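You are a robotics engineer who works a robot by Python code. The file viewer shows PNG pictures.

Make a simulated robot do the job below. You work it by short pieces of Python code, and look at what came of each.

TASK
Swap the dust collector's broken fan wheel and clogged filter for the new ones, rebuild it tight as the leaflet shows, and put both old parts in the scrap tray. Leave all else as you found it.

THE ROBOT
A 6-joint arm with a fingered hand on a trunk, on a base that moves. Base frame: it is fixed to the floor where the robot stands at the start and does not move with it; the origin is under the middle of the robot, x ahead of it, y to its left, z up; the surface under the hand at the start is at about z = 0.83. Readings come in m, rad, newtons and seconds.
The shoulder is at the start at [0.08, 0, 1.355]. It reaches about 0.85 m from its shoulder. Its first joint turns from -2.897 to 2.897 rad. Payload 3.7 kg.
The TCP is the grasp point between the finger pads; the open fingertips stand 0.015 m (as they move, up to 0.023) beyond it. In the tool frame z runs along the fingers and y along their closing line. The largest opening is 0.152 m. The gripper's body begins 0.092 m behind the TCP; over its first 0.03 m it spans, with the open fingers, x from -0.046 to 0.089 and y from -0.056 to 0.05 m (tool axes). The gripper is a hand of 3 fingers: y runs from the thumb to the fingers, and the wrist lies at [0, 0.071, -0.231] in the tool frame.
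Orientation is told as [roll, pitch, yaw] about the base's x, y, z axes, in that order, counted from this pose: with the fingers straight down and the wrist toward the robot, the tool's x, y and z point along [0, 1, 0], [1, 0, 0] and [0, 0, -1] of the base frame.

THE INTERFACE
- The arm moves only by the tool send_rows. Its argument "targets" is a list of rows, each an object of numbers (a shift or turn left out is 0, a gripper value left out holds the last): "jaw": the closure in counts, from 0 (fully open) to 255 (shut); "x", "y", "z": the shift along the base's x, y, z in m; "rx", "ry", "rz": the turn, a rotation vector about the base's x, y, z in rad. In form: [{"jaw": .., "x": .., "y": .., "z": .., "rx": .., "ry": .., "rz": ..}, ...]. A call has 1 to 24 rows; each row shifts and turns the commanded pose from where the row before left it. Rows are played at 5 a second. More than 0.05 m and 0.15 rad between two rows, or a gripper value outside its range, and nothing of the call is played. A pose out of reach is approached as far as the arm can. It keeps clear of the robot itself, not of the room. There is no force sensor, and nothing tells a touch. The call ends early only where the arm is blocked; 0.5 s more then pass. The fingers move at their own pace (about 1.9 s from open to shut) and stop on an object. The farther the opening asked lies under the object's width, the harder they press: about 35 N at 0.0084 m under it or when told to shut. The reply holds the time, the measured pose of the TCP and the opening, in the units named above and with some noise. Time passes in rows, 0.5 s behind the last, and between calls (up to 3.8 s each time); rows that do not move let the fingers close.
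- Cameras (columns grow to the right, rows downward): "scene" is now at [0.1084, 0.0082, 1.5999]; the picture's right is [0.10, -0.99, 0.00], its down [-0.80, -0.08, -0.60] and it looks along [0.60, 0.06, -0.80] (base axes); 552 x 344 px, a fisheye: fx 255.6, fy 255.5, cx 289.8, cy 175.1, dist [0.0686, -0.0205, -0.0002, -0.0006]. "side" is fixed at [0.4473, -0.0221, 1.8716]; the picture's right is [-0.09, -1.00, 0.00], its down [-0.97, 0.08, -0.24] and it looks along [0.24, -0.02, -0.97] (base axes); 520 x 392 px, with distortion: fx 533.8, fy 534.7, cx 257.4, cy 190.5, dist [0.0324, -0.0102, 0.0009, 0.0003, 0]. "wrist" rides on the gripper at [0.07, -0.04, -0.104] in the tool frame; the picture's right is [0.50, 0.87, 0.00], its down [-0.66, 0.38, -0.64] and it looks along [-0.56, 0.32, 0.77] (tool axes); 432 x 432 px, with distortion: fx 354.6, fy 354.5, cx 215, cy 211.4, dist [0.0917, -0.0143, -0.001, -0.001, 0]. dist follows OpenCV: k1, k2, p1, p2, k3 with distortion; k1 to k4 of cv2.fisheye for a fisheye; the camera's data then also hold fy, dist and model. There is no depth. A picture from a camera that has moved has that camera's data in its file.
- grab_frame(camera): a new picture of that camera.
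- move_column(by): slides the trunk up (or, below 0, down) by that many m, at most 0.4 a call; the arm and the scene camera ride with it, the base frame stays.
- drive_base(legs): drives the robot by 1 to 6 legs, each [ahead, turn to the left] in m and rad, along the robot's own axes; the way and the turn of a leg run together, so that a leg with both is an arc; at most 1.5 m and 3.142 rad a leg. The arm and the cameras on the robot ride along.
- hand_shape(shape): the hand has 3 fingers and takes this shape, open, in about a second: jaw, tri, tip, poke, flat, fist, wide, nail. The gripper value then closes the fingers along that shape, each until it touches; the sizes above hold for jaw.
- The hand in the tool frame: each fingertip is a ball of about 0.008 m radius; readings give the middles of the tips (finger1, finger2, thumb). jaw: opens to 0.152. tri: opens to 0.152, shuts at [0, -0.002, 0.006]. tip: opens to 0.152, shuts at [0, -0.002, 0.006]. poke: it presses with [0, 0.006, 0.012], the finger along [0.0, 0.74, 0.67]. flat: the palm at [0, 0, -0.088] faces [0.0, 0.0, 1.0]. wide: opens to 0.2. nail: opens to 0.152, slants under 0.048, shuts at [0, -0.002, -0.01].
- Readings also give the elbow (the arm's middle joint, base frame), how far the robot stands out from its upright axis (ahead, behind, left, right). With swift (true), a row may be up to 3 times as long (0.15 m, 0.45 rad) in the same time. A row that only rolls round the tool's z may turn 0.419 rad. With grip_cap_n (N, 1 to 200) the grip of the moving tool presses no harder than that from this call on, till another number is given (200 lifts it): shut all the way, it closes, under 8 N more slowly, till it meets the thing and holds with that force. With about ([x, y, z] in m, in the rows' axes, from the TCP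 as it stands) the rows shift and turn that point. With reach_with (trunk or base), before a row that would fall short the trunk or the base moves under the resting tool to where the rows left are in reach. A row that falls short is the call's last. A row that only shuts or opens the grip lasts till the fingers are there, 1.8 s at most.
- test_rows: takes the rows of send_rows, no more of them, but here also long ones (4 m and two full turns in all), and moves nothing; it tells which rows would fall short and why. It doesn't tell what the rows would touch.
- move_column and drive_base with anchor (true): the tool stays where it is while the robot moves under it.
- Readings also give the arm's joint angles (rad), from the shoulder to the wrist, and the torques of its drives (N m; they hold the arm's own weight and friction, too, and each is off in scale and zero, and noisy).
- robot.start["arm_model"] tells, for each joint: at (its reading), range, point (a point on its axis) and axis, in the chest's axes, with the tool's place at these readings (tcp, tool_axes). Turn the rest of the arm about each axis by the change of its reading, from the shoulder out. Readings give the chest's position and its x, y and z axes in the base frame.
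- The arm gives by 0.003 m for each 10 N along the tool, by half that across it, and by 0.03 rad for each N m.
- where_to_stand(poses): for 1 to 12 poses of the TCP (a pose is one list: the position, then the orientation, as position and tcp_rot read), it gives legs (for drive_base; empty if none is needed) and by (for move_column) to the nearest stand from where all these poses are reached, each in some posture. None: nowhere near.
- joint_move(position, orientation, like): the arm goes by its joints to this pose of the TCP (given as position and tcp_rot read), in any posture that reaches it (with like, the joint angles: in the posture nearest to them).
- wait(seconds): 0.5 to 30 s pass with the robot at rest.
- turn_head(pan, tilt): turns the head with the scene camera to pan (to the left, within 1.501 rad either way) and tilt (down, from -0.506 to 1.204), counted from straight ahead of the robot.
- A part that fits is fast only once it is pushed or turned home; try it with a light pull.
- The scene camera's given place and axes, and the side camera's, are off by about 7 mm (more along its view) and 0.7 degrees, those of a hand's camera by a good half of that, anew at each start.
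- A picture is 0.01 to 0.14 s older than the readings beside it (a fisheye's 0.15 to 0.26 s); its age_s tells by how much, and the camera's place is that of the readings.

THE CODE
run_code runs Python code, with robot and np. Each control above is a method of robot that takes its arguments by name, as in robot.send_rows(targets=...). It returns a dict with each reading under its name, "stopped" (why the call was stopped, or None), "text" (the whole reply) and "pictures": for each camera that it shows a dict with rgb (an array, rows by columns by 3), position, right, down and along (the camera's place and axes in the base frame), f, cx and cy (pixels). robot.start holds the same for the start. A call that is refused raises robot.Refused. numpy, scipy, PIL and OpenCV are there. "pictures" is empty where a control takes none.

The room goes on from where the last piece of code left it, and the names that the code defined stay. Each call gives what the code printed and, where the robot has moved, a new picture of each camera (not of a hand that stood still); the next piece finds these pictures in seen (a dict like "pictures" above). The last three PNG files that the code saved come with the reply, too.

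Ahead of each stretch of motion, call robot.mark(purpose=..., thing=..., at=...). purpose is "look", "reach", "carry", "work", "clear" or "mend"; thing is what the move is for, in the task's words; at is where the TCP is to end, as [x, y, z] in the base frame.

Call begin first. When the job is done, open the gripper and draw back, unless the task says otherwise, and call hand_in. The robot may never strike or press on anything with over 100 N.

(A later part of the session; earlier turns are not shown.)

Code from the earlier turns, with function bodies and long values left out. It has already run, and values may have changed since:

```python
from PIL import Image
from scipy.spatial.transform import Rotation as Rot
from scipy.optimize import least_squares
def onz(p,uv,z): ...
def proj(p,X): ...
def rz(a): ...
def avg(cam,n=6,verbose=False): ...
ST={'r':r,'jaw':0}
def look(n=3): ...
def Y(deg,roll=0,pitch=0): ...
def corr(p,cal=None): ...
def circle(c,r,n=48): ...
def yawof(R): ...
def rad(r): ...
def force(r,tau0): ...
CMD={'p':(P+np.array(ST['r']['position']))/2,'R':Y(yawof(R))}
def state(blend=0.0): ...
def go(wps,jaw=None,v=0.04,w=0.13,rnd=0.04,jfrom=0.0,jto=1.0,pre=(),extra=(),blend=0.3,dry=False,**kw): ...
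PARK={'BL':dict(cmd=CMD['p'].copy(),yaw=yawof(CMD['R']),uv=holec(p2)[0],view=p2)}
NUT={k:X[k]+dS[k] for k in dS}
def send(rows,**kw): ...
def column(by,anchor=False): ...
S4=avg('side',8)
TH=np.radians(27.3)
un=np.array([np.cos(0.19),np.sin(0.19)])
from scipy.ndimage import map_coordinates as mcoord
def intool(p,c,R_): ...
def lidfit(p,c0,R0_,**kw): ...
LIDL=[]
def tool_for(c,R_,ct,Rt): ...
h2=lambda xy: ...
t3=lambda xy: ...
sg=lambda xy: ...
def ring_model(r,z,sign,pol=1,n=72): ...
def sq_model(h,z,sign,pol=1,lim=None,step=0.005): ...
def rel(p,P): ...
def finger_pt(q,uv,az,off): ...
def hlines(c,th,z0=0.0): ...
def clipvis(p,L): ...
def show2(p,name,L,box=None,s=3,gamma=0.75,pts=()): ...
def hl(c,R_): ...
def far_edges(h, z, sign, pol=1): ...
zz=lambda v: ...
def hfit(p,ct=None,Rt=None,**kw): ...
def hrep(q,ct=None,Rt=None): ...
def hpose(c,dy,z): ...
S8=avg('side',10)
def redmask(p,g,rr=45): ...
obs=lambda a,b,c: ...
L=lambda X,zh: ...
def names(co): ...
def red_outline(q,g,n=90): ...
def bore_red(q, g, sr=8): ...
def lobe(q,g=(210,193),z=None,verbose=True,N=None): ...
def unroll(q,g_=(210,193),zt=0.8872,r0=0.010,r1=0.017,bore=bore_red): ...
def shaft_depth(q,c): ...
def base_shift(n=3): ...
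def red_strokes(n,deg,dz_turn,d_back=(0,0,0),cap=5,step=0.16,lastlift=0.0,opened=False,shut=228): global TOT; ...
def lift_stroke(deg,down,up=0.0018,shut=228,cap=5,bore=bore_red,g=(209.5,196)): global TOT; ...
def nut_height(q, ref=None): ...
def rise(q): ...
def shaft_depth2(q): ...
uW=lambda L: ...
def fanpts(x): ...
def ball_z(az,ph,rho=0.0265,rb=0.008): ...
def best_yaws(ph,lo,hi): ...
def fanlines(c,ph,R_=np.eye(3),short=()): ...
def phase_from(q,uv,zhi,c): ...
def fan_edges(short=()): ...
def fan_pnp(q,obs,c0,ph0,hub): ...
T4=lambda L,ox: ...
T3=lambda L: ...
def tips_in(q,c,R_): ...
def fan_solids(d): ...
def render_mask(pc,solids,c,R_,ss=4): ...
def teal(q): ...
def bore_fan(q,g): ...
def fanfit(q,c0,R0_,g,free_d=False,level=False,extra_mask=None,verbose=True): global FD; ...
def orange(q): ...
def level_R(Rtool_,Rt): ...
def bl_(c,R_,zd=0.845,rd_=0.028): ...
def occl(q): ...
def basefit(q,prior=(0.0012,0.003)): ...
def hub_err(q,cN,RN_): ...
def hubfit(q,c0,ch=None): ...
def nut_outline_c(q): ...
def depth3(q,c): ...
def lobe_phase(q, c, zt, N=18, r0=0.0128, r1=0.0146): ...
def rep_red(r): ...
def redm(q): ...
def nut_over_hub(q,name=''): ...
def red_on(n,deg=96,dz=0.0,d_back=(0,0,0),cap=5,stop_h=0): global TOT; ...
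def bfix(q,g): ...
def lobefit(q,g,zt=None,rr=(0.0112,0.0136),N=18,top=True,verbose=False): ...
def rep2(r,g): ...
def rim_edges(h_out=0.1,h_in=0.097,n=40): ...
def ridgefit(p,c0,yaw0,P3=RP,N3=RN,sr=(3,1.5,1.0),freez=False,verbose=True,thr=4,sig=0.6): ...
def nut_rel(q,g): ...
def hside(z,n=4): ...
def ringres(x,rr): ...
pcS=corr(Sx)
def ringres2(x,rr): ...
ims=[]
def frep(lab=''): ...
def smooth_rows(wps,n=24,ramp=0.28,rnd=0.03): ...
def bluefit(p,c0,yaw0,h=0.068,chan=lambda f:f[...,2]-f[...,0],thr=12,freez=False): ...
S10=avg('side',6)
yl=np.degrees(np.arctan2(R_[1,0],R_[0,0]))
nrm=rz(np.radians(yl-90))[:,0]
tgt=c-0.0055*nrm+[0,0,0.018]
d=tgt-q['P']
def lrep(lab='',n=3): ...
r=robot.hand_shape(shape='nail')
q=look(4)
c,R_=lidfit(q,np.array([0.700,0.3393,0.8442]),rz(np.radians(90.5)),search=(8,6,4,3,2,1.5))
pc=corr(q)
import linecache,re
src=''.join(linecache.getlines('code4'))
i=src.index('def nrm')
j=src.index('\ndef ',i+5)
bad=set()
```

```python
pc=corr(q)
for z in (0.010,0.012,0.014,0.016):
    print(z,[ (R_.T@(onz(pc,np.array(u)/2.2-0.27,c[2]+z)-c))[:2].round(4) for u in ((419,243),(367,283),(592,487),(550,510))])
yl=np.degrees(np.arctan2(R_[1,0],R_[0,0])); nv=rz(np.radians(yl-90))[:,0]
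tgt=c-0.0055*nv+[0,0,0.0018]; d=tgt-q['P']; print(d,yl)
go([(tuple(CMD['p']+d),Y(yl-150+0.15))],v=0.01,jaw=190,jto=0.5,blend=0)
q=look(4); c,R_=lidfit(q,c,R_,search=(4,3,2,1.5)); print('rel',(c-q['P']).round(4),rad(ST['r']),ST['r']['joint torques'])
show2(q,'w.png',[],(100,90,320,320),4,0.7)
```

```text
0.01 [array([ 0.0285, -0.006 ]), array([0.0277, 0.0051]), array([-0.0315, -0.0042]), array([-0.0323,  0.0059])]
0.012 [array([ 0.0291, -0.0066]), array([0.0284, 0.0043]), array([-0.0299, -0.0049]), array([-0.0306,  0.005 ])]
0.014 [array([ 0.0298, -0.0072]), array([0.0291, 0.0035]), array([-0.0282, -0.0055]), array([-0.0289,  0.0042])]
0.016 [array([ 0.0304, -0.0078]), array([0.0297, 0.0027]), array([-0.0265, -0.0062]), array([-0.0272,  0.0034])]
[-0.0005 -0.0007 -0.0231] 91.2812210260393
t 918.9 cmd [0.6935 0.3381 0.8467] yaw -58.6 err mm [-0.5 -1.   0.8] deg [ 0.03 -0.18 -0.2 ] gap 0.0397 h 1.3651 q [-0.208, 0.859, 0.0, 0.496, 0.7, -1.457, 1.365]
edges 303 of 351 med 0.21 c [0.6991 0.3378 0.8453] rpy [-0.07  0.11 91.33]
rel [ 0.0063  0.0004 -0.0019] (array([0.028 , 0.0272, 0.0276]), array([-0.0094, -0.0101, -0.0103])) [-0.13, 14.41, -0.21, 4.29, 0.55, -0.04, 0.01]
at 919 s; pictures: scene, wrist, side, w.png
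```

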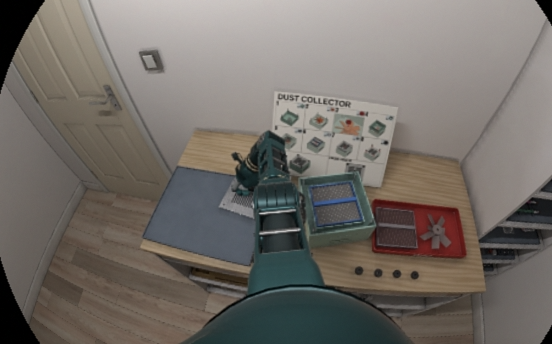

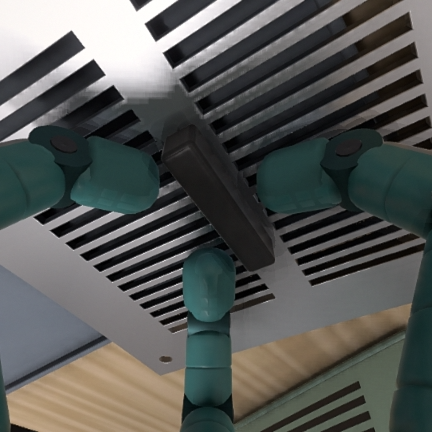

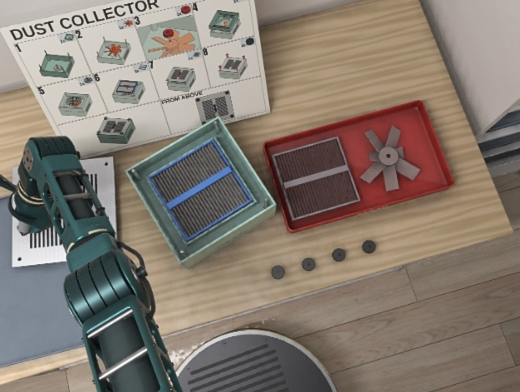

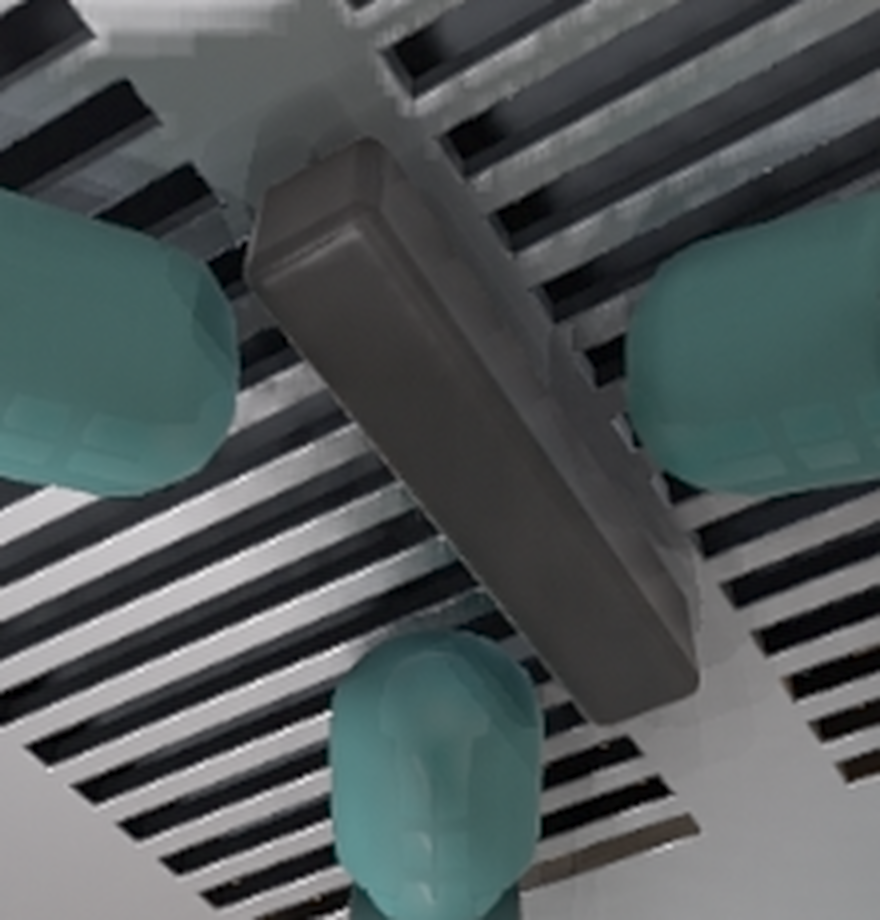

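```python
tauL=np.array(ST['r']['joint torques'])
r=send([dict(jaw=234)]+[dict(z=0.0)]*4,grip_cap_n=14); q=look(3); c,R_=lidfit(q,c,R_,search=(5,3,2,1.5)); print('rel',(c-q['P']).round(4),rad(r),r['finger_gap'],force(r,tauL)[0].round(1)); ctL,RtL=intool(q,c,R_); qg=q; ctN=[ctL.copy(),RtL.copy()]
robot.mark(purpose="carry",thing="lid",at=[0.695,0.066,0.946])
r=send([dict(z=0.001),dict(z=0.002),dict(z=0.002),dict(z=0.002),dict(z=0.002),dict(z=0.001)]); state(); q,c,R_=lrep()
Image.fromarray(np.hstack([show2(x,None,[],(100,100,320,320),4,0.7) for x in (qg,q)])).save('w.png')
```

```text
edges 264 of 309 med 0.23 c [0.6982 0.338  0.8444] rpy [-0.04  0.13 91.79]
rel [ 0.0048  0.0012 -0.0009] (array([0.0176, 0.0151, 0.0173]), array([-0.0106, -0.0123, -0.0132])) 0.0219 [0.9 0.3 1.3]
t 922.5 cmd [0.6935 0.3381 0.8567] yaw -58.6 err mm [0.3 0.  0.7] deg [-0.04 -0.11 -0.26] gap 0.021 h 1.3651 q [-0.208, 0.833, 0.0, 0.593, 0.696, -1.511, 1.412]
edges 262 of 305 med 0.23 c [0.6973 0.3398 0.8561] rpy [-0.67  1.08 92.38]
 in tool mm [0.31 0.36 0.5 ] [-1.15 -0.03 -0.55] (array([0.0176, 0.0145, 0.0171]), array([-0.0106, -0.0134, -0.0139])) 0.021
at 923 s; pictures: scene, wrist, side, w.png
```

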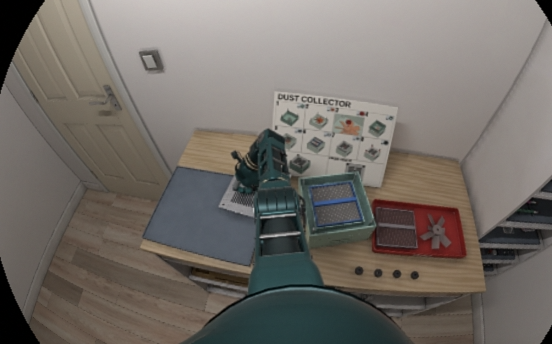

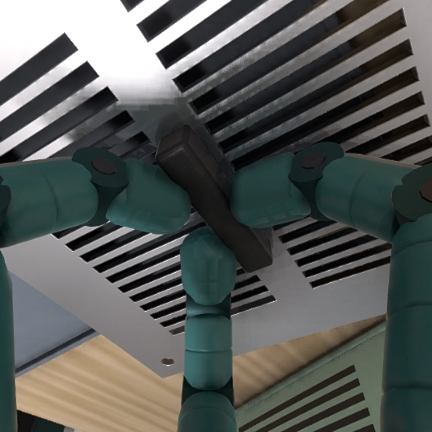

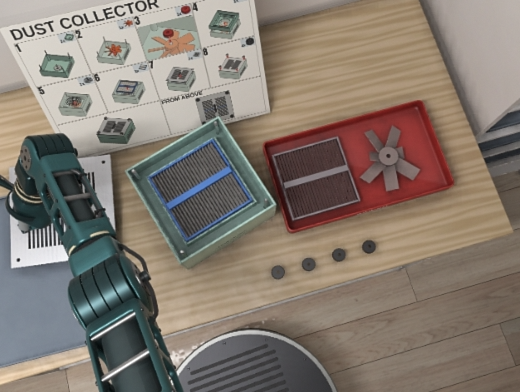

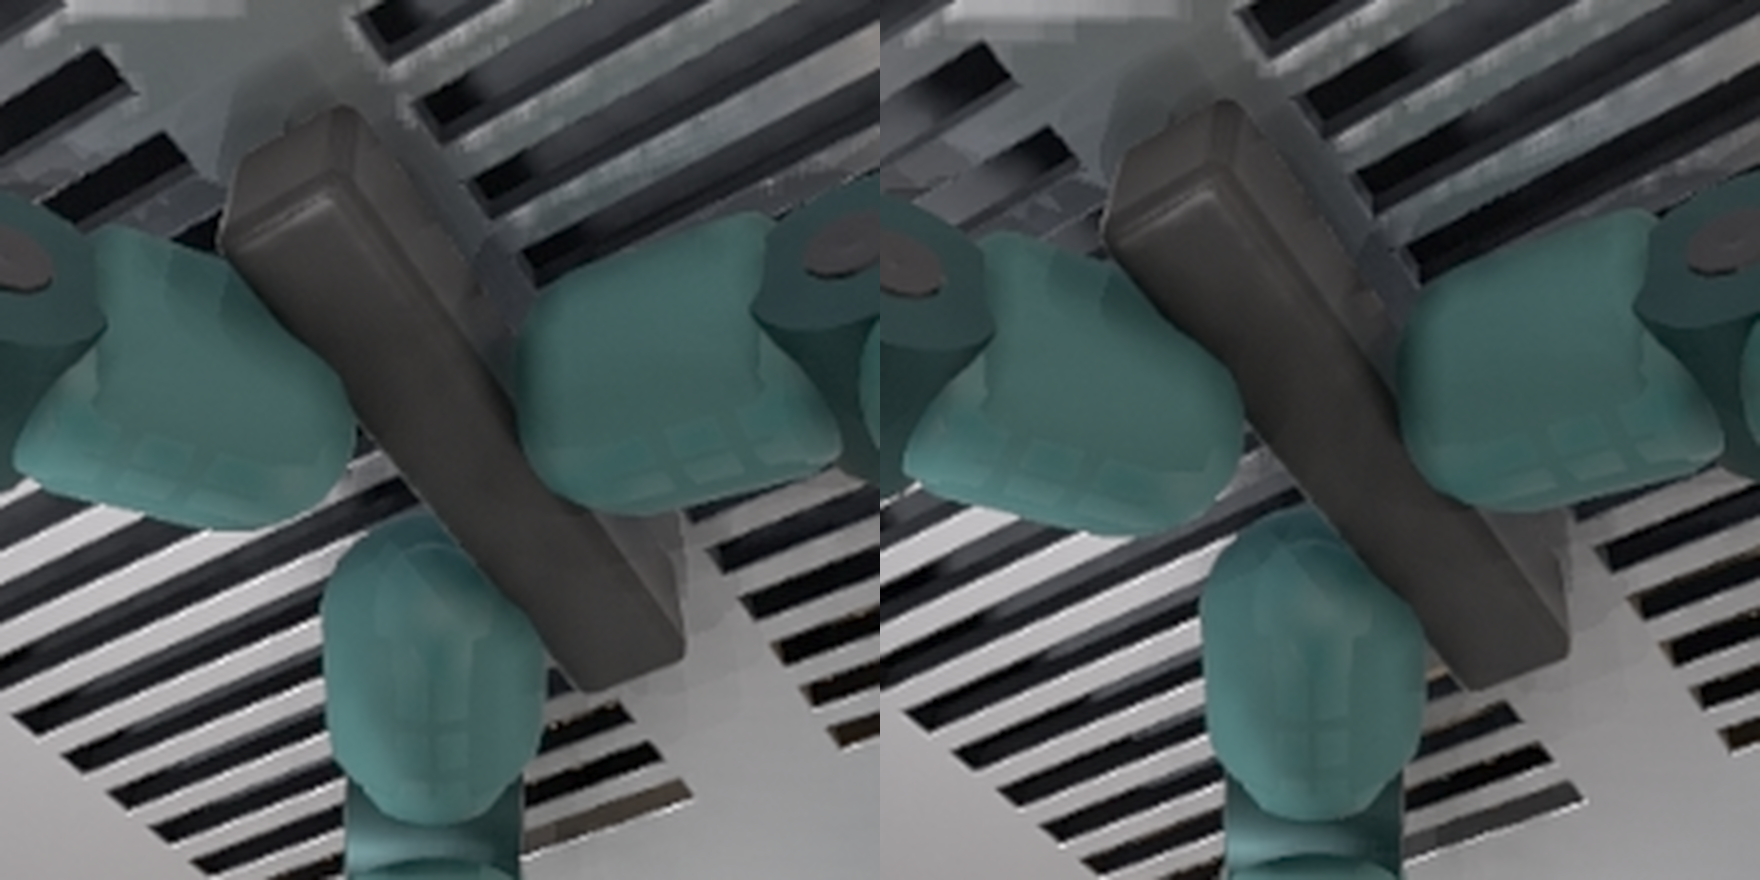

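```python
ST['r']=robot.wait(seconds=4); q,c,R_=lrep('after 4 s')
Pl,Rl=tool_for((0.6975,0.0620,0.9442),rz(TH),*ctN); print(Pl,yawof(Rl),Rot.from_matrix(Rl@Y(yawof(Rl)).T).as_rotvec(degrees=True))
```

```text
edges 258 of 305 med 0.27 c [0.6975 0.3399 0.856 ] rpy [-0.82  1.47 92.52]
after 4 s in tool mm [0.34 0.43 0.61] [-1.58 -0.11 -0.69] (array([0.0176, 0.0145, 0.016 ]), array([-0.0106, -0.0134, -0.0131])) 0.0209
[0.6943 0.0664 0.9457] -124.09555673101244 [ 1.3276 -0.9441 -0.0005]
at 927 s; pictures: scene, wrist, side
```

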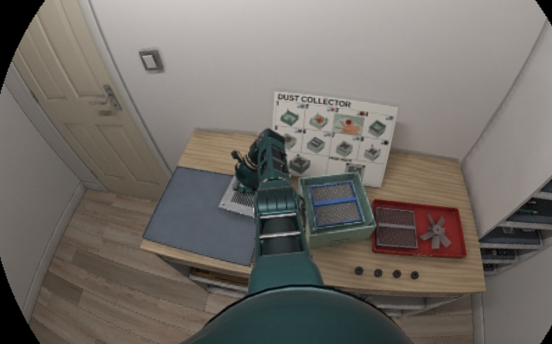

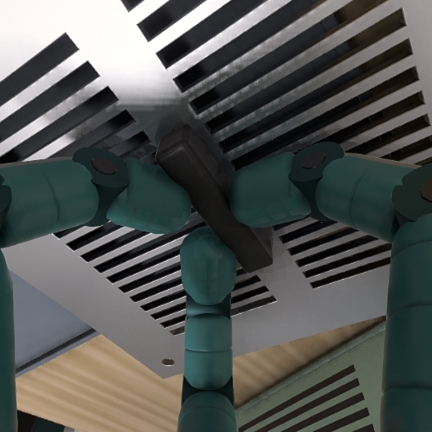

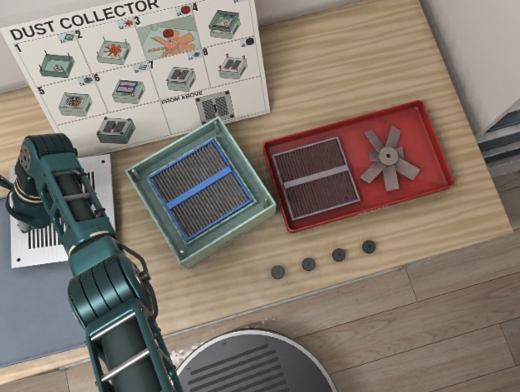

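```python
Pl,Rl=tool_for((0.6975,0.0620,0.9650),rz(TH),*ctN)
wps=[((0.692,0.337,0.985),Y(-66)),((0.690,0.21,0.990),rz(np.radians(28))@Rl),((Pl[0],Pl[1],0.989),Rl),(tuple(Pl),Rl)]
rows,ps=smooth_rows(wps,24,rnd=0.025)
def leaf_clear(X_):   # distance in front of the leaflet's plane
    return 0
for p,R in ps:
    cc=p+R@ctN[0]; Rr=R@ctN[1]; loc=np.array([Rr.T@(np.r_[NUT[k][:2],0.9545]-cc) for k in NUT]); near=(np.abs(loc[:,:2]).max(1)<0.108); rib=(np.abs(loc[:,:2]).max(1)<0.08)
    cor=cc+np.array([[a,b,0] for a in (-.1,.1) for b in (-.1,.1)])@Rr.T
    back=((cor-np.array([0.8037,0.329,0.831]))@un-(cor[:,2]-0.831)*np.tan(np.radians(25)))
    print(p.round(3),'%.0f'%yawof(R),'plate',(-(loc[near,2]).max()-0.0037).round(4) if near.any() else '-','rib',(-(loc[rib,2]).max()-0.0145).round(4) if rib.any() else '-','leaflet %.3f'%(-back.max()))
print(un,max(np.linalg.norm([x['rx'],x['ry'],x['rz']]) for x in rows))
```

```text
reach ######################## max step 0.0244
Traceback (most recent call last):
  File "code253", line 9, in <module>
    back=((cor-np.array([0.8037,0.329,0.831]))@un-(cor[:,2]-0.831)*np.tan(np.radians(25)))
          ~~~~~~~~~~~~~~~~~~~~~~~~~~~~~~~~~~~~^~~
ValueError: matmul: Input operand 1 has a mismatch in its core dimension 0, with gufunc signature (n?,k),(k,m?)->(n?,m?) (size 2 is different from 3)
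at 927 s; pictures: none, as the robot has not moved
```

```python
for p,R in ps:
    cc=p+R@ctN[0]; Rr=R@ctN[1]; loc=np.array([Rr.T@(np.r_[NUT[k][:2],0.9545]-cc) for k in NUT]); near=(np.abs(loc[:,:2]).max(1)<0.108); rib=(np.abs(loc[:,:2]).max(1)<0.08)
    cor=cc+np.array([[a,b,0] for a in (-.1,.1) for b in (-.1,.1)])@Rr.T
    back=((cor[:,:2]-np.array([0.8037,0.329]))@un[:2]-(cor[:,2]-0.831)*np.tan(np.radians(25)))
    print(p.round(3),'%.0f'%yawof(R),'plate',(-(loc[near,2]).max()-0.0037).round(4) if near.any() else '-','rib',(-(loc[rib,2]).max()-0.0145).round(4) if rib.any() else '-','leaflet %.3f'%(-back.max()),cor[back.argmax()].round(3))
print(un,max(np.linalg.norm([x['rx'],x['ry'],x['rz']]) for x in rows))
```

```text
[0.693 0.338 0.858] -59 plate - rib - leaflet -0.001 [0.794 0.444 0.855]
[0.693 0.338 0.864] -59 plate - rib - leaflet 0.002 [0.794 0.443 0.862]
[0.693 0.338 0.876] -60 plate - rib - leaflet 0.006 [0.796 0.442 0.873]
[0.693 0.338 0.892] -61 plate - rib - leaflet 0.013 [0.797 0.44  0.889]
[0.693 0.338 0.912] -62 plate - rib - leaflet 0.021 [0.799 0.438 0.909]
[0.693 0.337 0.935] -63 plate - rib - leaflet 0.030 [0.801 0.435 0.932]
[0.692 0.337 0.959] -65 plate - rib - leaflet 0.040 [0.803 0.432 0.957]
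[0.692 0.333 0.983] -66 plate - rib - leaflet 0.050 [0.806 0.425 0.98 ]
[0.692 0.314 0.986] -72 plate - rib - leaflet 0.050 [0.813 0.394 0.984]
[0.691 0.293 0.987] -77 plate 0.0293 rib - leaflet 0.050 [0.819 0.362 0.985]
[0.691 0.272 0.988] -81 plate 0.0293 rib 0.0185 leaflet 0.051 [0.825 0.33  0.986]
[0.691 0.251 0.988] -86 plate 0.0294 rib 0.0186 leaflet 0.054 [0.829 0.298 0.987]
[0.69  0.23  0.989] -91 plate 0.0298 rib 0.019 leaflet 0.057 [0.832 0.264 0.988]
[0.69  0.209 0.99 ] -96 plate 0.0301 rib 0.0193 leaflet 0.062 [0.834 0.231 0.988]
[0.691 0.187 0.99 ] -101 plate 0.0301 rib 0.0193 leaflet 0.066 [0.836 0.198 0.988]
[0.691 0.165 0.99 ] -105 plate 0.03 rib 0.0192 leaflet 0.071 [0.837 0.166 0.988]
[0.692 0.143 0.99 ] -109 plate 0.0298 rib 0.019 leaflet 0.077 [0.837 0.133 0.988]
[0.693 0.121 0.989] -113 plate 0.0297 rib 0.0189 leaflet 0.084 [0.837 0.1   0.988]
[0.693 0.1   0.989] -118 plate 0.0295 rib 0.0187 leaflet 0.091 [0.836 0.069 0.988]
[0.694 0.082 0.989] -121 plate 0.0294 rib - leaflet 0.097 [0.834 0.042 0.988]
[0.694 0.069 0.985] -124 plate 0.0253 rib - leaflet 0.101 [0.832 0.021 0.984]
[0.694 0.066 0.974] -124 plate 0.0145 rib - leaflet 0.097 [0.832 0.019 0.973]
[0.694 0.066 0.968] -124 plate 0.0083 rib - leaflet 0.094 [0.832 0.019 0.967]
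[0.694 0.066 0.967] -124 plate 0.0068 rib - leaflet 0.093 [0.832 0.019 0.965]
[0.982  0.1889] 0.09193613020378065
at 927 s; pictures: none, as the robot has not moved
```

```python
r=send(rows); state(); q,c,R_=lrep('over studs',4); Sx=avg('side',6); tauL=np.array(r['joint torques'])
show2(q,'w.png',[c+l@R_.T for l in LIDL],(0,0,432,432),2.2,0.8)
show2(Sx,'s.png',[],(110,100,300,290),5,1.0)
```

```text
t 931.6 cmd [0.6943 0.0663 0.9665] yaw -124.1 err mm [-0.1 -1.2 -0.7] deg [ 0.07 -0.06  0.16] gap 0.0203 h 1.3651 q [0.354, 0.408, 0.0, 1.808, 0.642, -1.772, 2.337]
edges 267 of 305 med 0.29 c [0.6975 0.0606 0.9637] rpy [ 0.17  0.88 27.57]
over studs in tool mm [0.45 0.56 1.03] [-2.41 -0.68 -0.8 ] (array([0.0176, 0.0136, 0.016 ]), array([-0.0106, -0.0129, -0.0131])) 0.0203
at 932 s; pictures: scene, wrist, side, w.png, s.png
```

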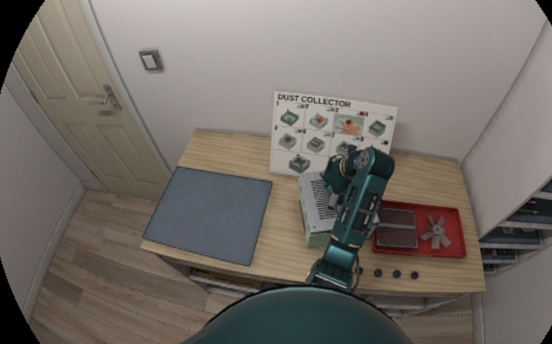

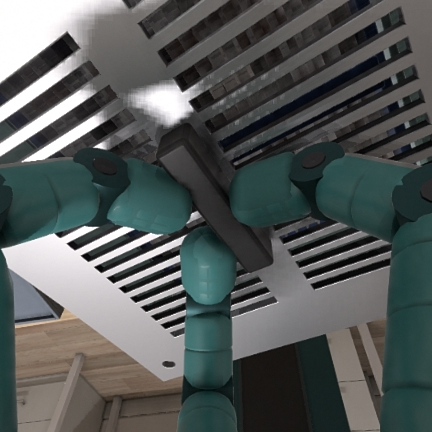

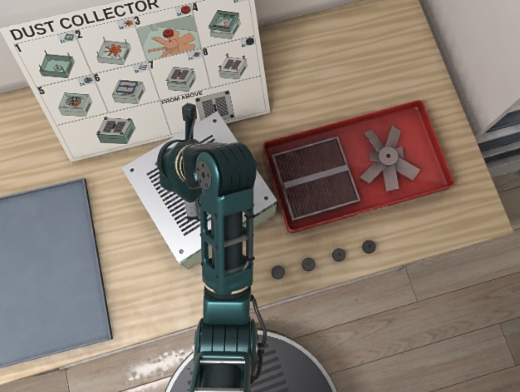

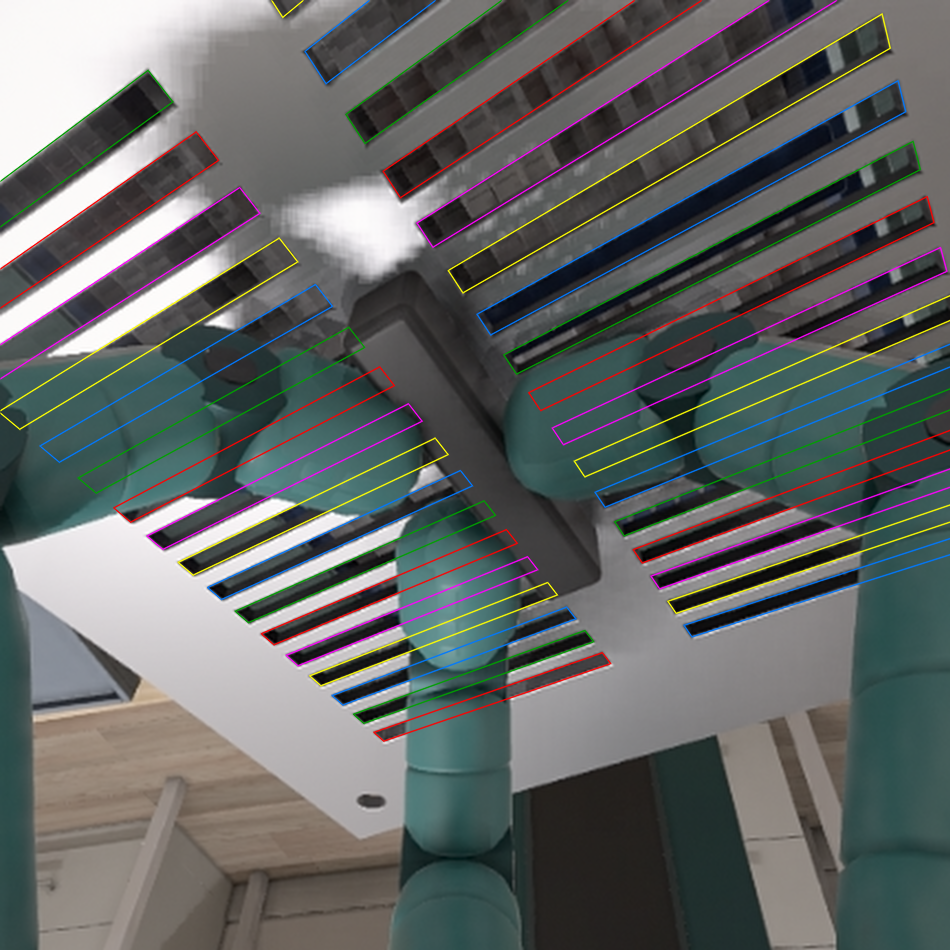

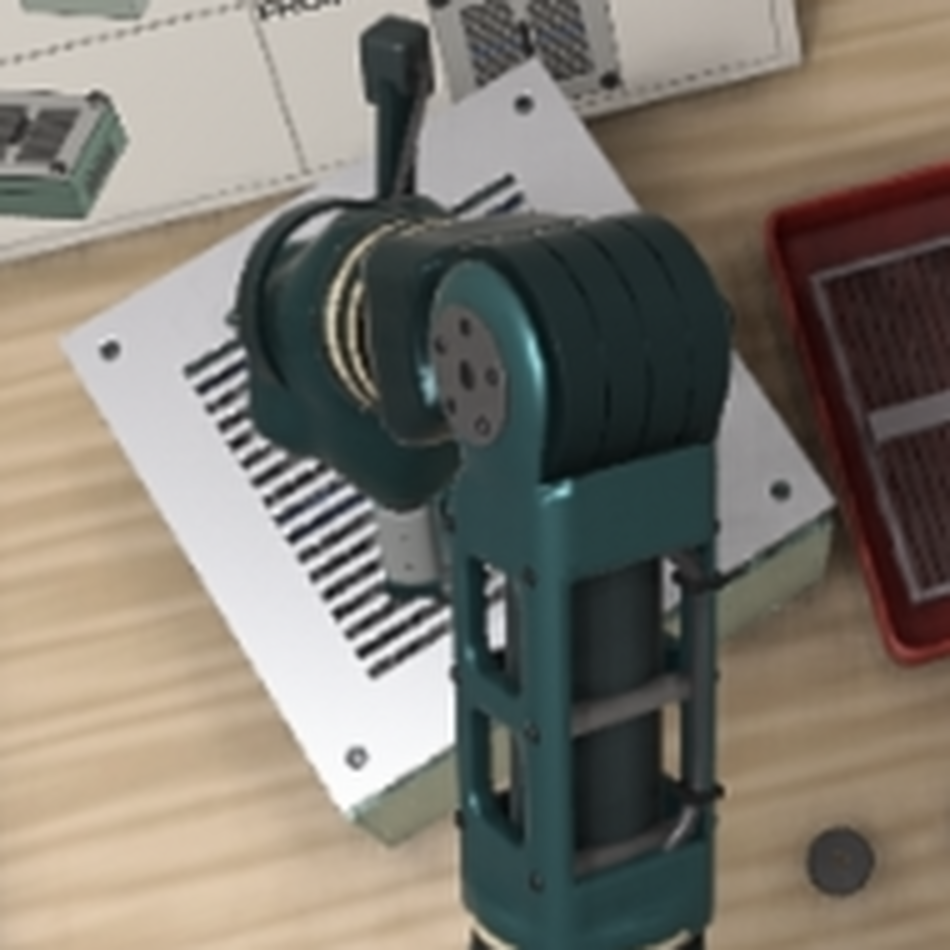

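```python
def dark_c(p,g,r=4.2):
    G=p['fl'].mean(2).astype(np.float32); c_=np.array(g,float)
    for it in range(4):
        E=[]
        for t in np.linspace(0,2*np.pi,32,endpoint=False):
            rr=np.arange(0.8,r,0.05); v=mcoord(G,[c_[1]+rr*np.sin(t),c_[0]+rr*np.cos(t)],order=3); k0=v.argmin(); m=(v[k0]+v[-8:].mean())/2; k=k0+np.where(v[k0:]>m)[0]
            if len(k): E.append(c_+rr[k[0]]*np.array([np.cos(t),np.sin(t)]))
        E=np.array(E); s=least_squares(lambda x:np.hypot(*(E-x[:2]).T)-x[2],[*c_,2.0],loss='soft_l1',f_scale=0.2); c_=s.x[:2]
    return c_,s.x[2]
SQ={'FL':(-1,1),'FR':(-1,-1),'BR':(1,-1),'BL':(1,1)}
def holes_side(p,c,R_,verbose=True):
    pc=corr(p); out={}
    for k,s in SQ.items():
        Xh=c+R_@np.array([s[0]*0.086,s[1]*0.086,0]); u,rr=dark_c(p,proj(pc,Xh[None])[0]); out[k]=onz(pc,u,Xh[2])
        if verbose: print(k,u.round(2),round(rr,2),out[k].round(4))
    H_=np.array(list(out.values())); m=H_.mean(0); ang=np.mean([ (np.degrees(np.arctan2(*(out[k]-m)[[1,0]]))-np.degrees(np.arctan2(s[1],s[0]))+180)%360-180 for k,s in SQ.items()])
    print('holes centre',m.round(4),'yaw %.2f'%ang,'half pitch %.4f'%(np.linalg.norm((H_-m)[:,:2],axis=1).mean()/2**.5)); return m,ang,out
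m,ang,out=holes_side(Sx,c,R_)
print('seated, earlier:'); holes_side(S4,np.array([0.6975,0.062,0.9442]),rz(TH))
pcS=corr(S10)
ims=[]
for k,s in SQ.items():
    Xs=np.array([0.6975,0.062,0.9545])+rz(np.radians(27.33))@np.array([s[0]*0.086,s[1]*0.086,0]); u=proj(pcS,Xs[None])[0]; x0,y0=int(u[0])-7,int(u[1])-7
    ims.append(np.vstack([show2(x,None,[circle(Xs,0.0025)],(x0,y0,x0+15,y0+15),24,1.0) for x in (S10,S8,Sx)]))
Image.fromarray(np.hstack(ims)).save('s.png')
```

```text
Traceback (most recent call last):
  File "code256", line 18, in <module>
    m,ang,out=holes_side(Sx,c,R_)
              ~~~~~~~~~~^^^^^^^^^
  File "code256", line 14, in holes_side
    Xh=c+R_@np.array([s[0]*0.086,s[1]*0.086,0]); u,rr=dark_c(p,proj(pc,Xh[None])[0]); out[k]=onz(pc,u,Xh[2])
                                                      ~~~~~~^^^^^^^^^^^^^^^^^^^^^^^^
  File "code256", line 6, in dark_c
    rr=np.arange(0.8,r,0.05); v=mcoord(G,[c_[1]+rr*np.sin(t),c_[0]+rr*np.cos(t)],order=3); k0=v.argmin(); m=(v[k0]+v[-8:].mean())/2; k=k0+np.where(v[k0:]>m)[0]
                                          ~~^^^
IndexError: too many indices for array: array is 0-dimensional, but 1 were indexed
at 932 s; pictures: none, as the robot has not moved
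```

```python
def p1(pc,X_): return np.array(proj(pc,np.array(X_)[None])).reshape(2)
def holes_side(p,c,R_,verbose=True):
    pc=corr(p); out={}
    for k,s in SQ.items():
        Xh=c+R_@np.array([s[0]*0.086,s[1]*0.086,0]); u,rr=dark_c(p,p1(pc,Xh)); out[k]=onz(pc,u,Xh[2])
        if verbose: print(k,u.round(2),round(rr,2),out[k].round(4))
    H_=np.array(list(out.values())); m=H_.mean(0); ang=np.mean([ (np.degrees(np.arctan2(*(out[k]-m)[[1,0]]))-np.degrees(np.arctan2(s[1],s[0]))+180)%360-180 for k,s in SQ.items()])
    print('holes centre',m.round(4),'yaw %.2f'%ang,'half pitch %.4f'%(np.linalg.norm((H_-m)[:,:2],axis=1).mean()/2**.5)); return m,ang,out
m,ang,out=holes_side(Sx,c,R_)
try:
    print('seated, earlier:'); holes_side(S4,np.array([0.6975,0.062,0.9442]),rz(TH))
except Exception as e: print(e)
pcS=corr(S10)
ims=[]
for k,s in SQ.items():
    Xs=np.array([0.6975,0.062,0.9545])+rz(np.radians(27.33))@np.array([s[0]*0.086,s[1]*0.086,0]); u=p1(pcS,Xs); x0,y0=int(u[0])-7,int(u[1])-7
    ims.append(np.vstack([show2(x,None,[circle(Xs,0.0025)],(x0,y0,x0+15,y0+15),22,1.0) for x in (S10,S8,Sx)]))
Image.fromarray(np.hstack(ims)).save('s.png')
```

```text
FL [180.88 251.1 ] 2.26 [0.5808 0.0977 0.9653]
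FR [265.66 197.67] 1.92 [ 0.6609 -0.0542  0.9648]
BR [214.29 120.55] 1.77 [0.8127 0.0255 0.9621]
BL [131.58 169.68] 1.85 [0.7331 0.1775 0.9626]
holes centre [0.6969 0.0616 0.9637] yaw 27.70 half pitch 0.0858
seated, earlier:
FL [181.84 251.71] 2.46 [0.5827 0.099  0.9442]
FR [265.47 200.09] 2.27 [ 0.6614 -0.0541  0.9442]
BR [215.79 123.91] 1.79 [0.8131 0.0242 0.9442]
BL [134.26 171.65] 1.93 [0.7347 0.1769 0.9442]
holes centre [0.698  0.0615 0.9442] yaw 27.20 half pitch 0.0857
at 932 s; pictures: s.png
```

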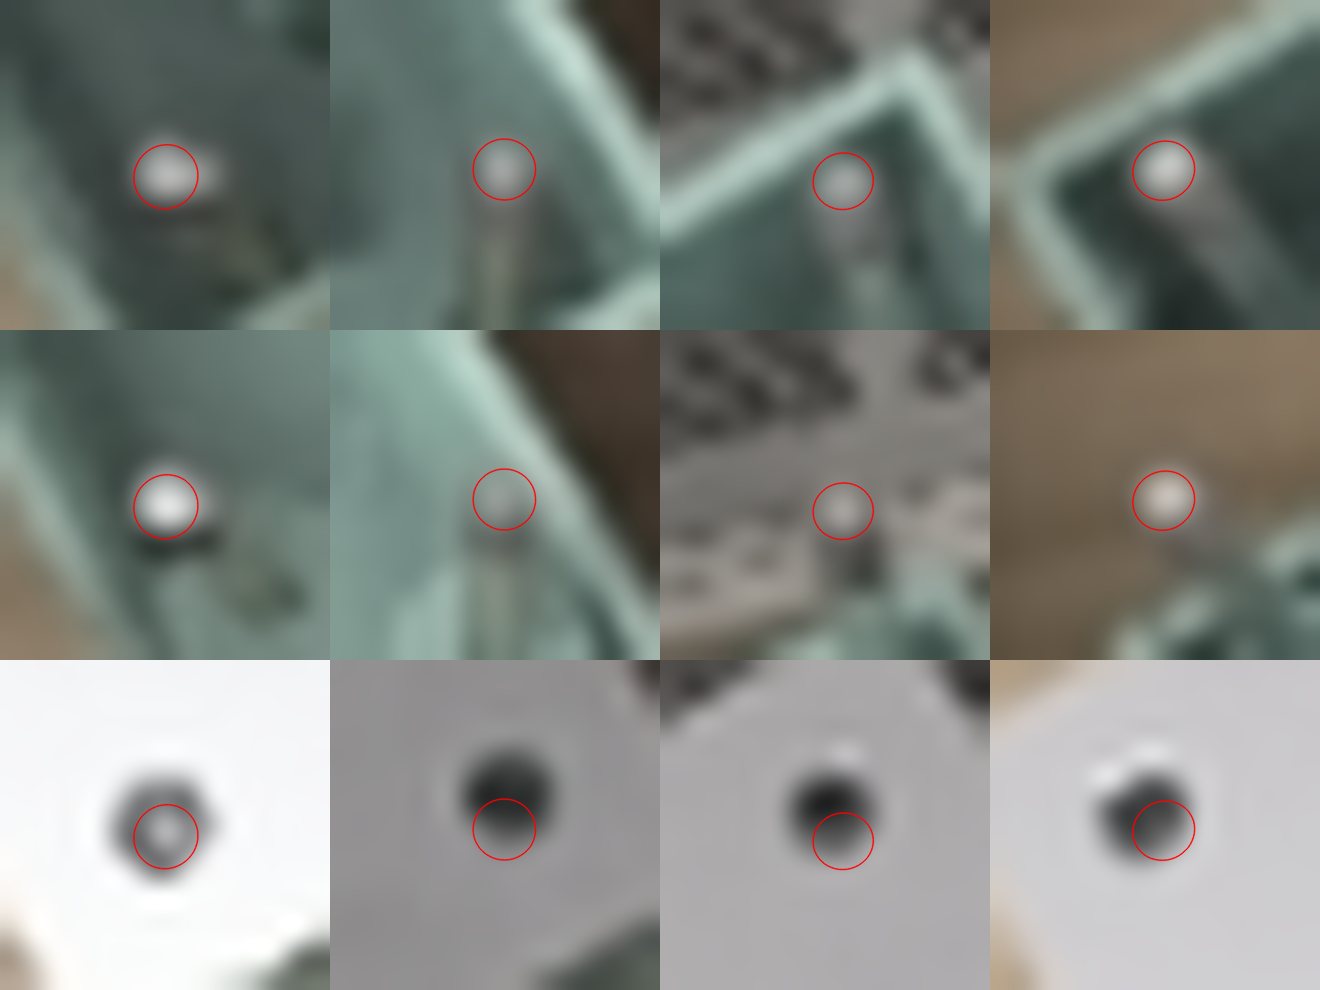

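```python
ST_C=np.array([0.6975,0.0620])
rv=Rot.from_matrix(rz(np.radians(27.33-0.0))@Rot.from_euler('xyz',[*Rot.from_matrix(R_).as_euler('xyz')[:2],np.radians(ang)]).as_matrix().T).as_rotvec(); d=ST_C-m[:2]; print(np.degrees(rv),d)
r=send([dict(x=d[0]*0.6,y=d[1]*0.6,z=-0.001,rx=rv[0]*0.6,ry=rv[1]*0.6,rz=rv[2]*0.6),dict(x=d[0]*0.4,y=d[1]*0.4,z=-0.0015,rx=rv[0]*0.4,ry=rv[1]*0.4,rz=rv[2]*0.4),dict(z=-0.0005)]); state()
q,c,R_=lrep('',4); Sx=avg('side',6); m,ang,out=holes_side(Sx,c,R_); print('off mm',((m[:2]-ST_C)*1000).round(2),round(ang-27.33,2),force(r,tauL)[0].round(1)); tauL=np.array(r['joint torques'])
def studviews(Sx):
    ims=[]
    for k,s in SQ.items():
        Xs=np.array([0.6975,0.062,0.9545])+rz(np.radians(27.33))@np.array([s[0]*0.086,s[1]*0.086,0]); u=p1(pcS,Xs); x0,y0=int(u[0])-7,int(u[1])-7
        ims.append(show2(Sx,None,[circle(Xs,0.0025)],(x0,y0,x0+15,y0+15),22,1.0))
    return np.hstack(ims)
Image.fromarray(studviews(Sx)).save('s.png')
```

```text
[ 0.2565 -0.8595 -0.3708] [0.0006 0.0004]
t 932.5 cmd [0.6949 0.0667 0.9635] yaw -124.5 err mm [0.1 0.2 0.3] deg [0.11 0.15 0.07] gap 0.0203 h 1.3653 q [0.354, 0.398, 0.0, 1.812, 0.642, -1.749, 2.335]
edges 266 of 304 med 0.29 c [0.6978 0.0618 0.9619] rpy [ 0.1   0.29 27.1 ]
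 in tool mm [0.48 0.55 1.  ] [-2.41 -0.67 -0.79] (array([0.0176, 0.0136, 0.016 ]), array([-0.0106, -0.0129, -0.0131])) 0.0203
FL [180.07 250.72] 2.11 [0.582  0.0994 0.9625]
FR [264.96 198.55] 1.96 [ 0.66   -0.0529  0.9622]
BR [214.43 120.59] 1.85 [0.8129 0.0253 0.9614]
BL [131.41 168.94] 1.86 [0.7347 0.178  0.9616]
holes centre [0.6974 0.0624 0.9619] yaw 27.14 half pitch 0.0858
off mm [-0.09  0.42] -0.19 [ 1.   0.4 -2. ]
at 933 s; pictures: scene, wrist, side, s.png
```

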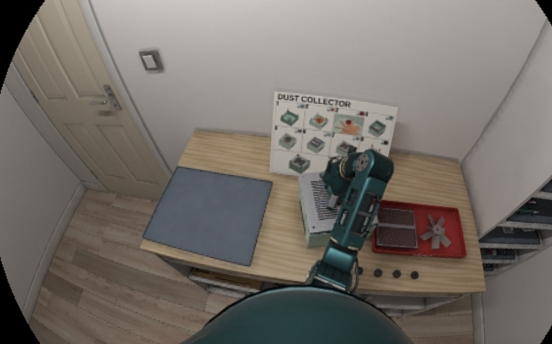

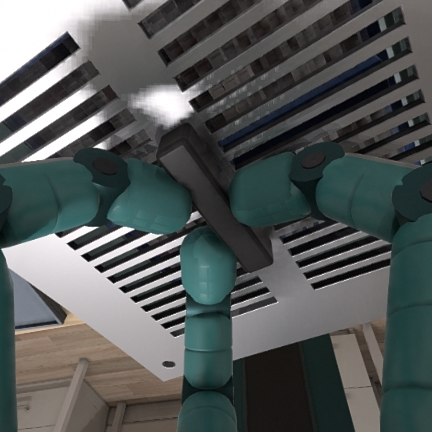

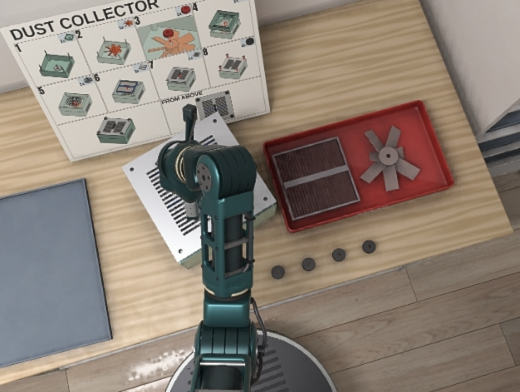

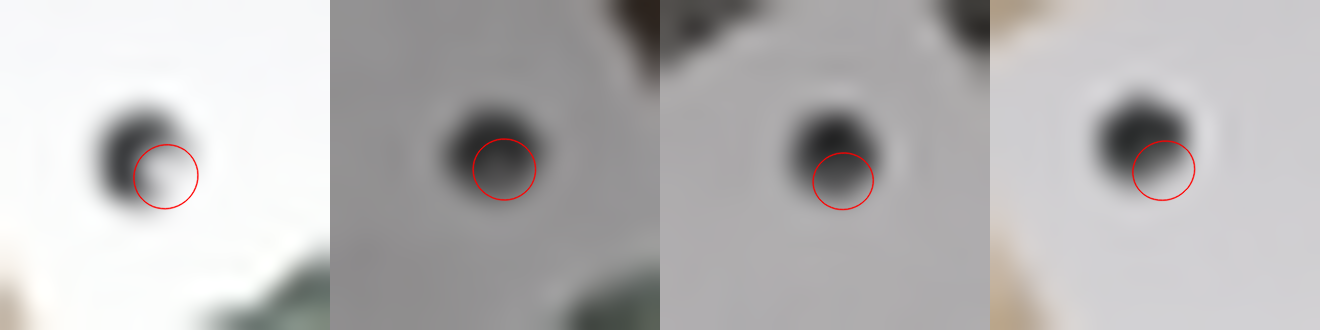

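```python
r=send([dict(y=-0.0003,z=-0.001,rz=np.radians(0.14),ry=np.radians(-0.2)),dict(z=-0.002),dict(z=-0.002),dict(z=-0.0015),dict(z=-0.0005)]); state()
q,c,R_=lrep('',4); Sx=avg('side',6); print(force(r,tauL)[0].round(1))
try: m,ang,out=holes_side(Sx,c,R_)
except Exception as e: print(e)
Image.fromarray(studviews(Sx)).save('s.png'); show2(q,'w.png',[],(130,335,210,395),10,0.8)
```

```text
t 933.7 cmd [0.6949 0.0664 0.9565] yaw -124.3 err mm [-0.  -0.1  0.1] deg [ 0.05  0.32 -0.08] gap 0.0203 h 1.3653 q [0.354, 0.389, 0.0, 1.796, 0.639, -1.731, 2.32]
edges 267 of 306 med 0.26 c [0.6979 0.0624 0.9546] rpy [ 0.08  0.2  27.14]
 in tool mm [0.49 0.56 1.  ] [-2.38 -0.67 -0.8 ] (array([0.0176, 0.0136, 0.016 ]), array([-0.0106, -0.0129, -0.0131])) 0.0203
[0.  0.2 0. ]
FL [180.9  251.12] 2.42 [0.5823 0.099  0.955 ]
FR [265.19 199.01] 2.18 [ 0.6609 -0.0535  0.9548]
BR [214.79 121.81] 2.01 [0.8134 0.0252 0.9542]
BL [132.48 170.03] 2.11 [0.7348 0.1777 0.9545]
holes centre [0.6978 0.0621 0.9546] yaw 27.27 half pitch 0.0858
at 934 s; pictures: scene, wrist, side, s.png, w.png
```

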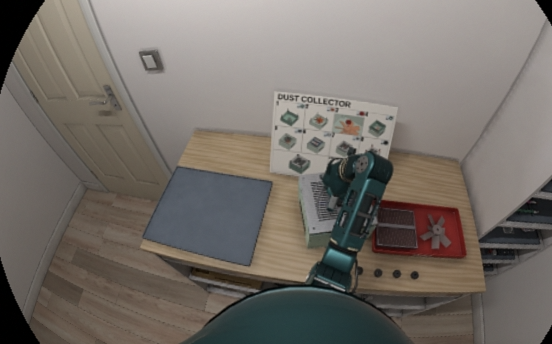

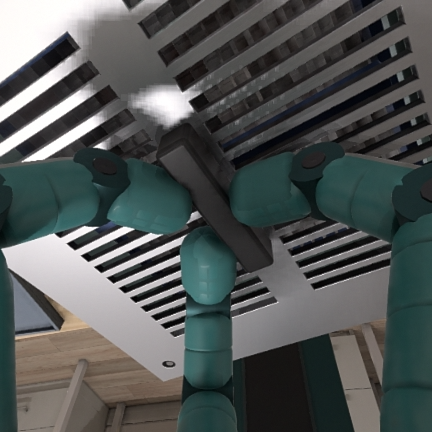

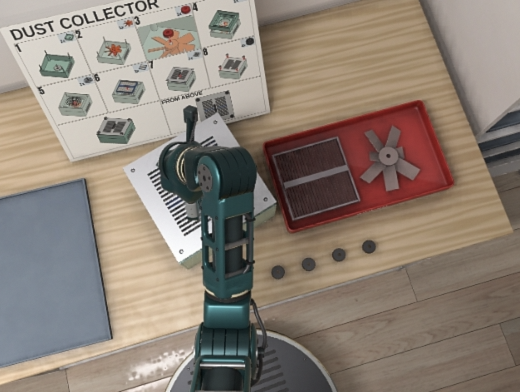

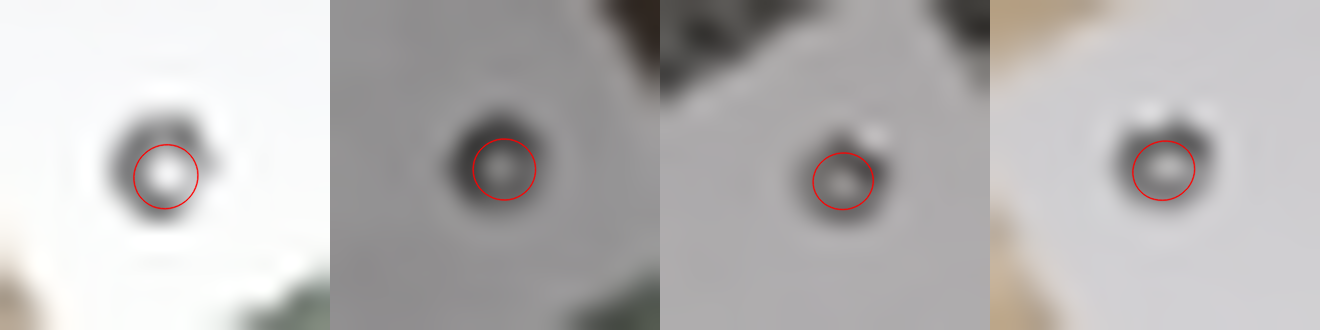

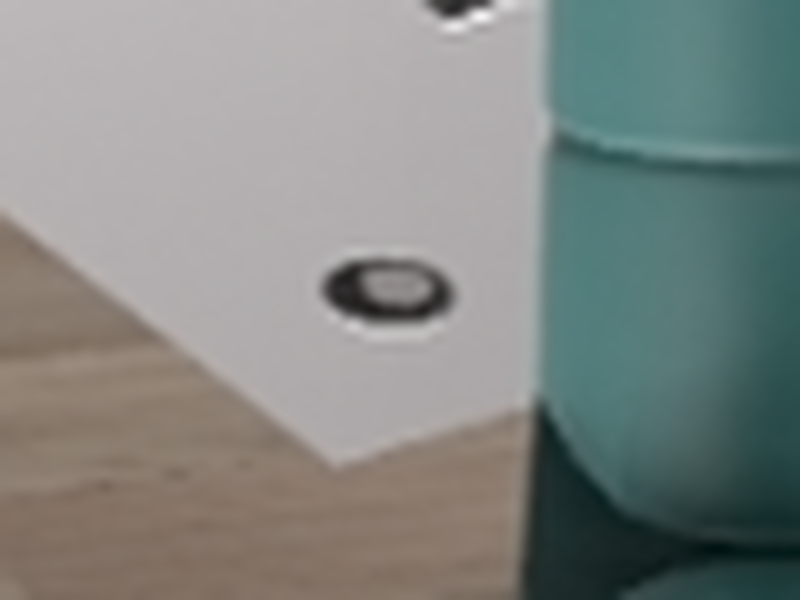

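```python
r=send([dict(z=-0.002,x=-0.0002,y=-0.0002),dict(z=-0.003),dict(z=-0.003),dict(z=-0.002),dict(z=-0.0012)]); state()
q,c,R_=lrep('',4); Sx=avg('side',6); print(force(r,tauL)[0].round(1))
Image.fromarray(np.hstack([show2(x,None,[],(115,105,285,275),5,1.0) for x in (S4,Sx)])).save('s.png')
print({k:{a:(b if a!='view' else 'v') for a,b in PARK[k].items()} for k in ('FL','BL','FR','BR')})
```

```text
t 934.9 cmd [0.6947 0.0662 0.9453] yaw -124.3 err mm [ 0.6 -0.6  1.8] deg [ 0.03  0.35 -0.07] gap 0.0203 h 1.3653 q [0.354, 0.375, 0.0, 1.775, 0.637, -1.702, 2.299]
edges 267 of 302 med 0.28 c [0.6985 0.0607 0.945 ] rpy [-0.1   0.06 27.14]
 in tool mm [0.51 0.56 0.97] [-2.29 -0.49 -0.79] (array([0.0176, 0.0136, 0.0159]), array([-0.0106, -0.0129, -0.0146])) 0.0203
[ 0.4 -0.9 -1.1]
{'FL': {'cmd': array([ 0.5447, -0.0698,  0.8494]), 'yaw': np.float64(-174.85349426245182), 'uv': array([208.5409, 193.8498]), 'view': 'v'}, 'BL': {'cmd': array([ 0.5564, -0.1301,  0.85  ]), 'yaw': np.float64(-159.94429731500657), 'uv': array([212.5821, 194.371 ]), 'view': 'v'}, 'FR': {'cmd': array([ 0.5676, -0.1899,  0.8494]), 'yaw': np.float64(-164.93942372169545), 'uv': array([208.263 , 194.1063]), 'view': 'v'}, 'BR': {'cmd': array([ 0.58  , -0.2498,  0.8498]), 'yaw': np.float64(-174.91880228602), 'uv': array([212.2392, 193.4193]), 'view': 'v'}}
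at 935 s; pictures: scene, wrist, side, s.png
```

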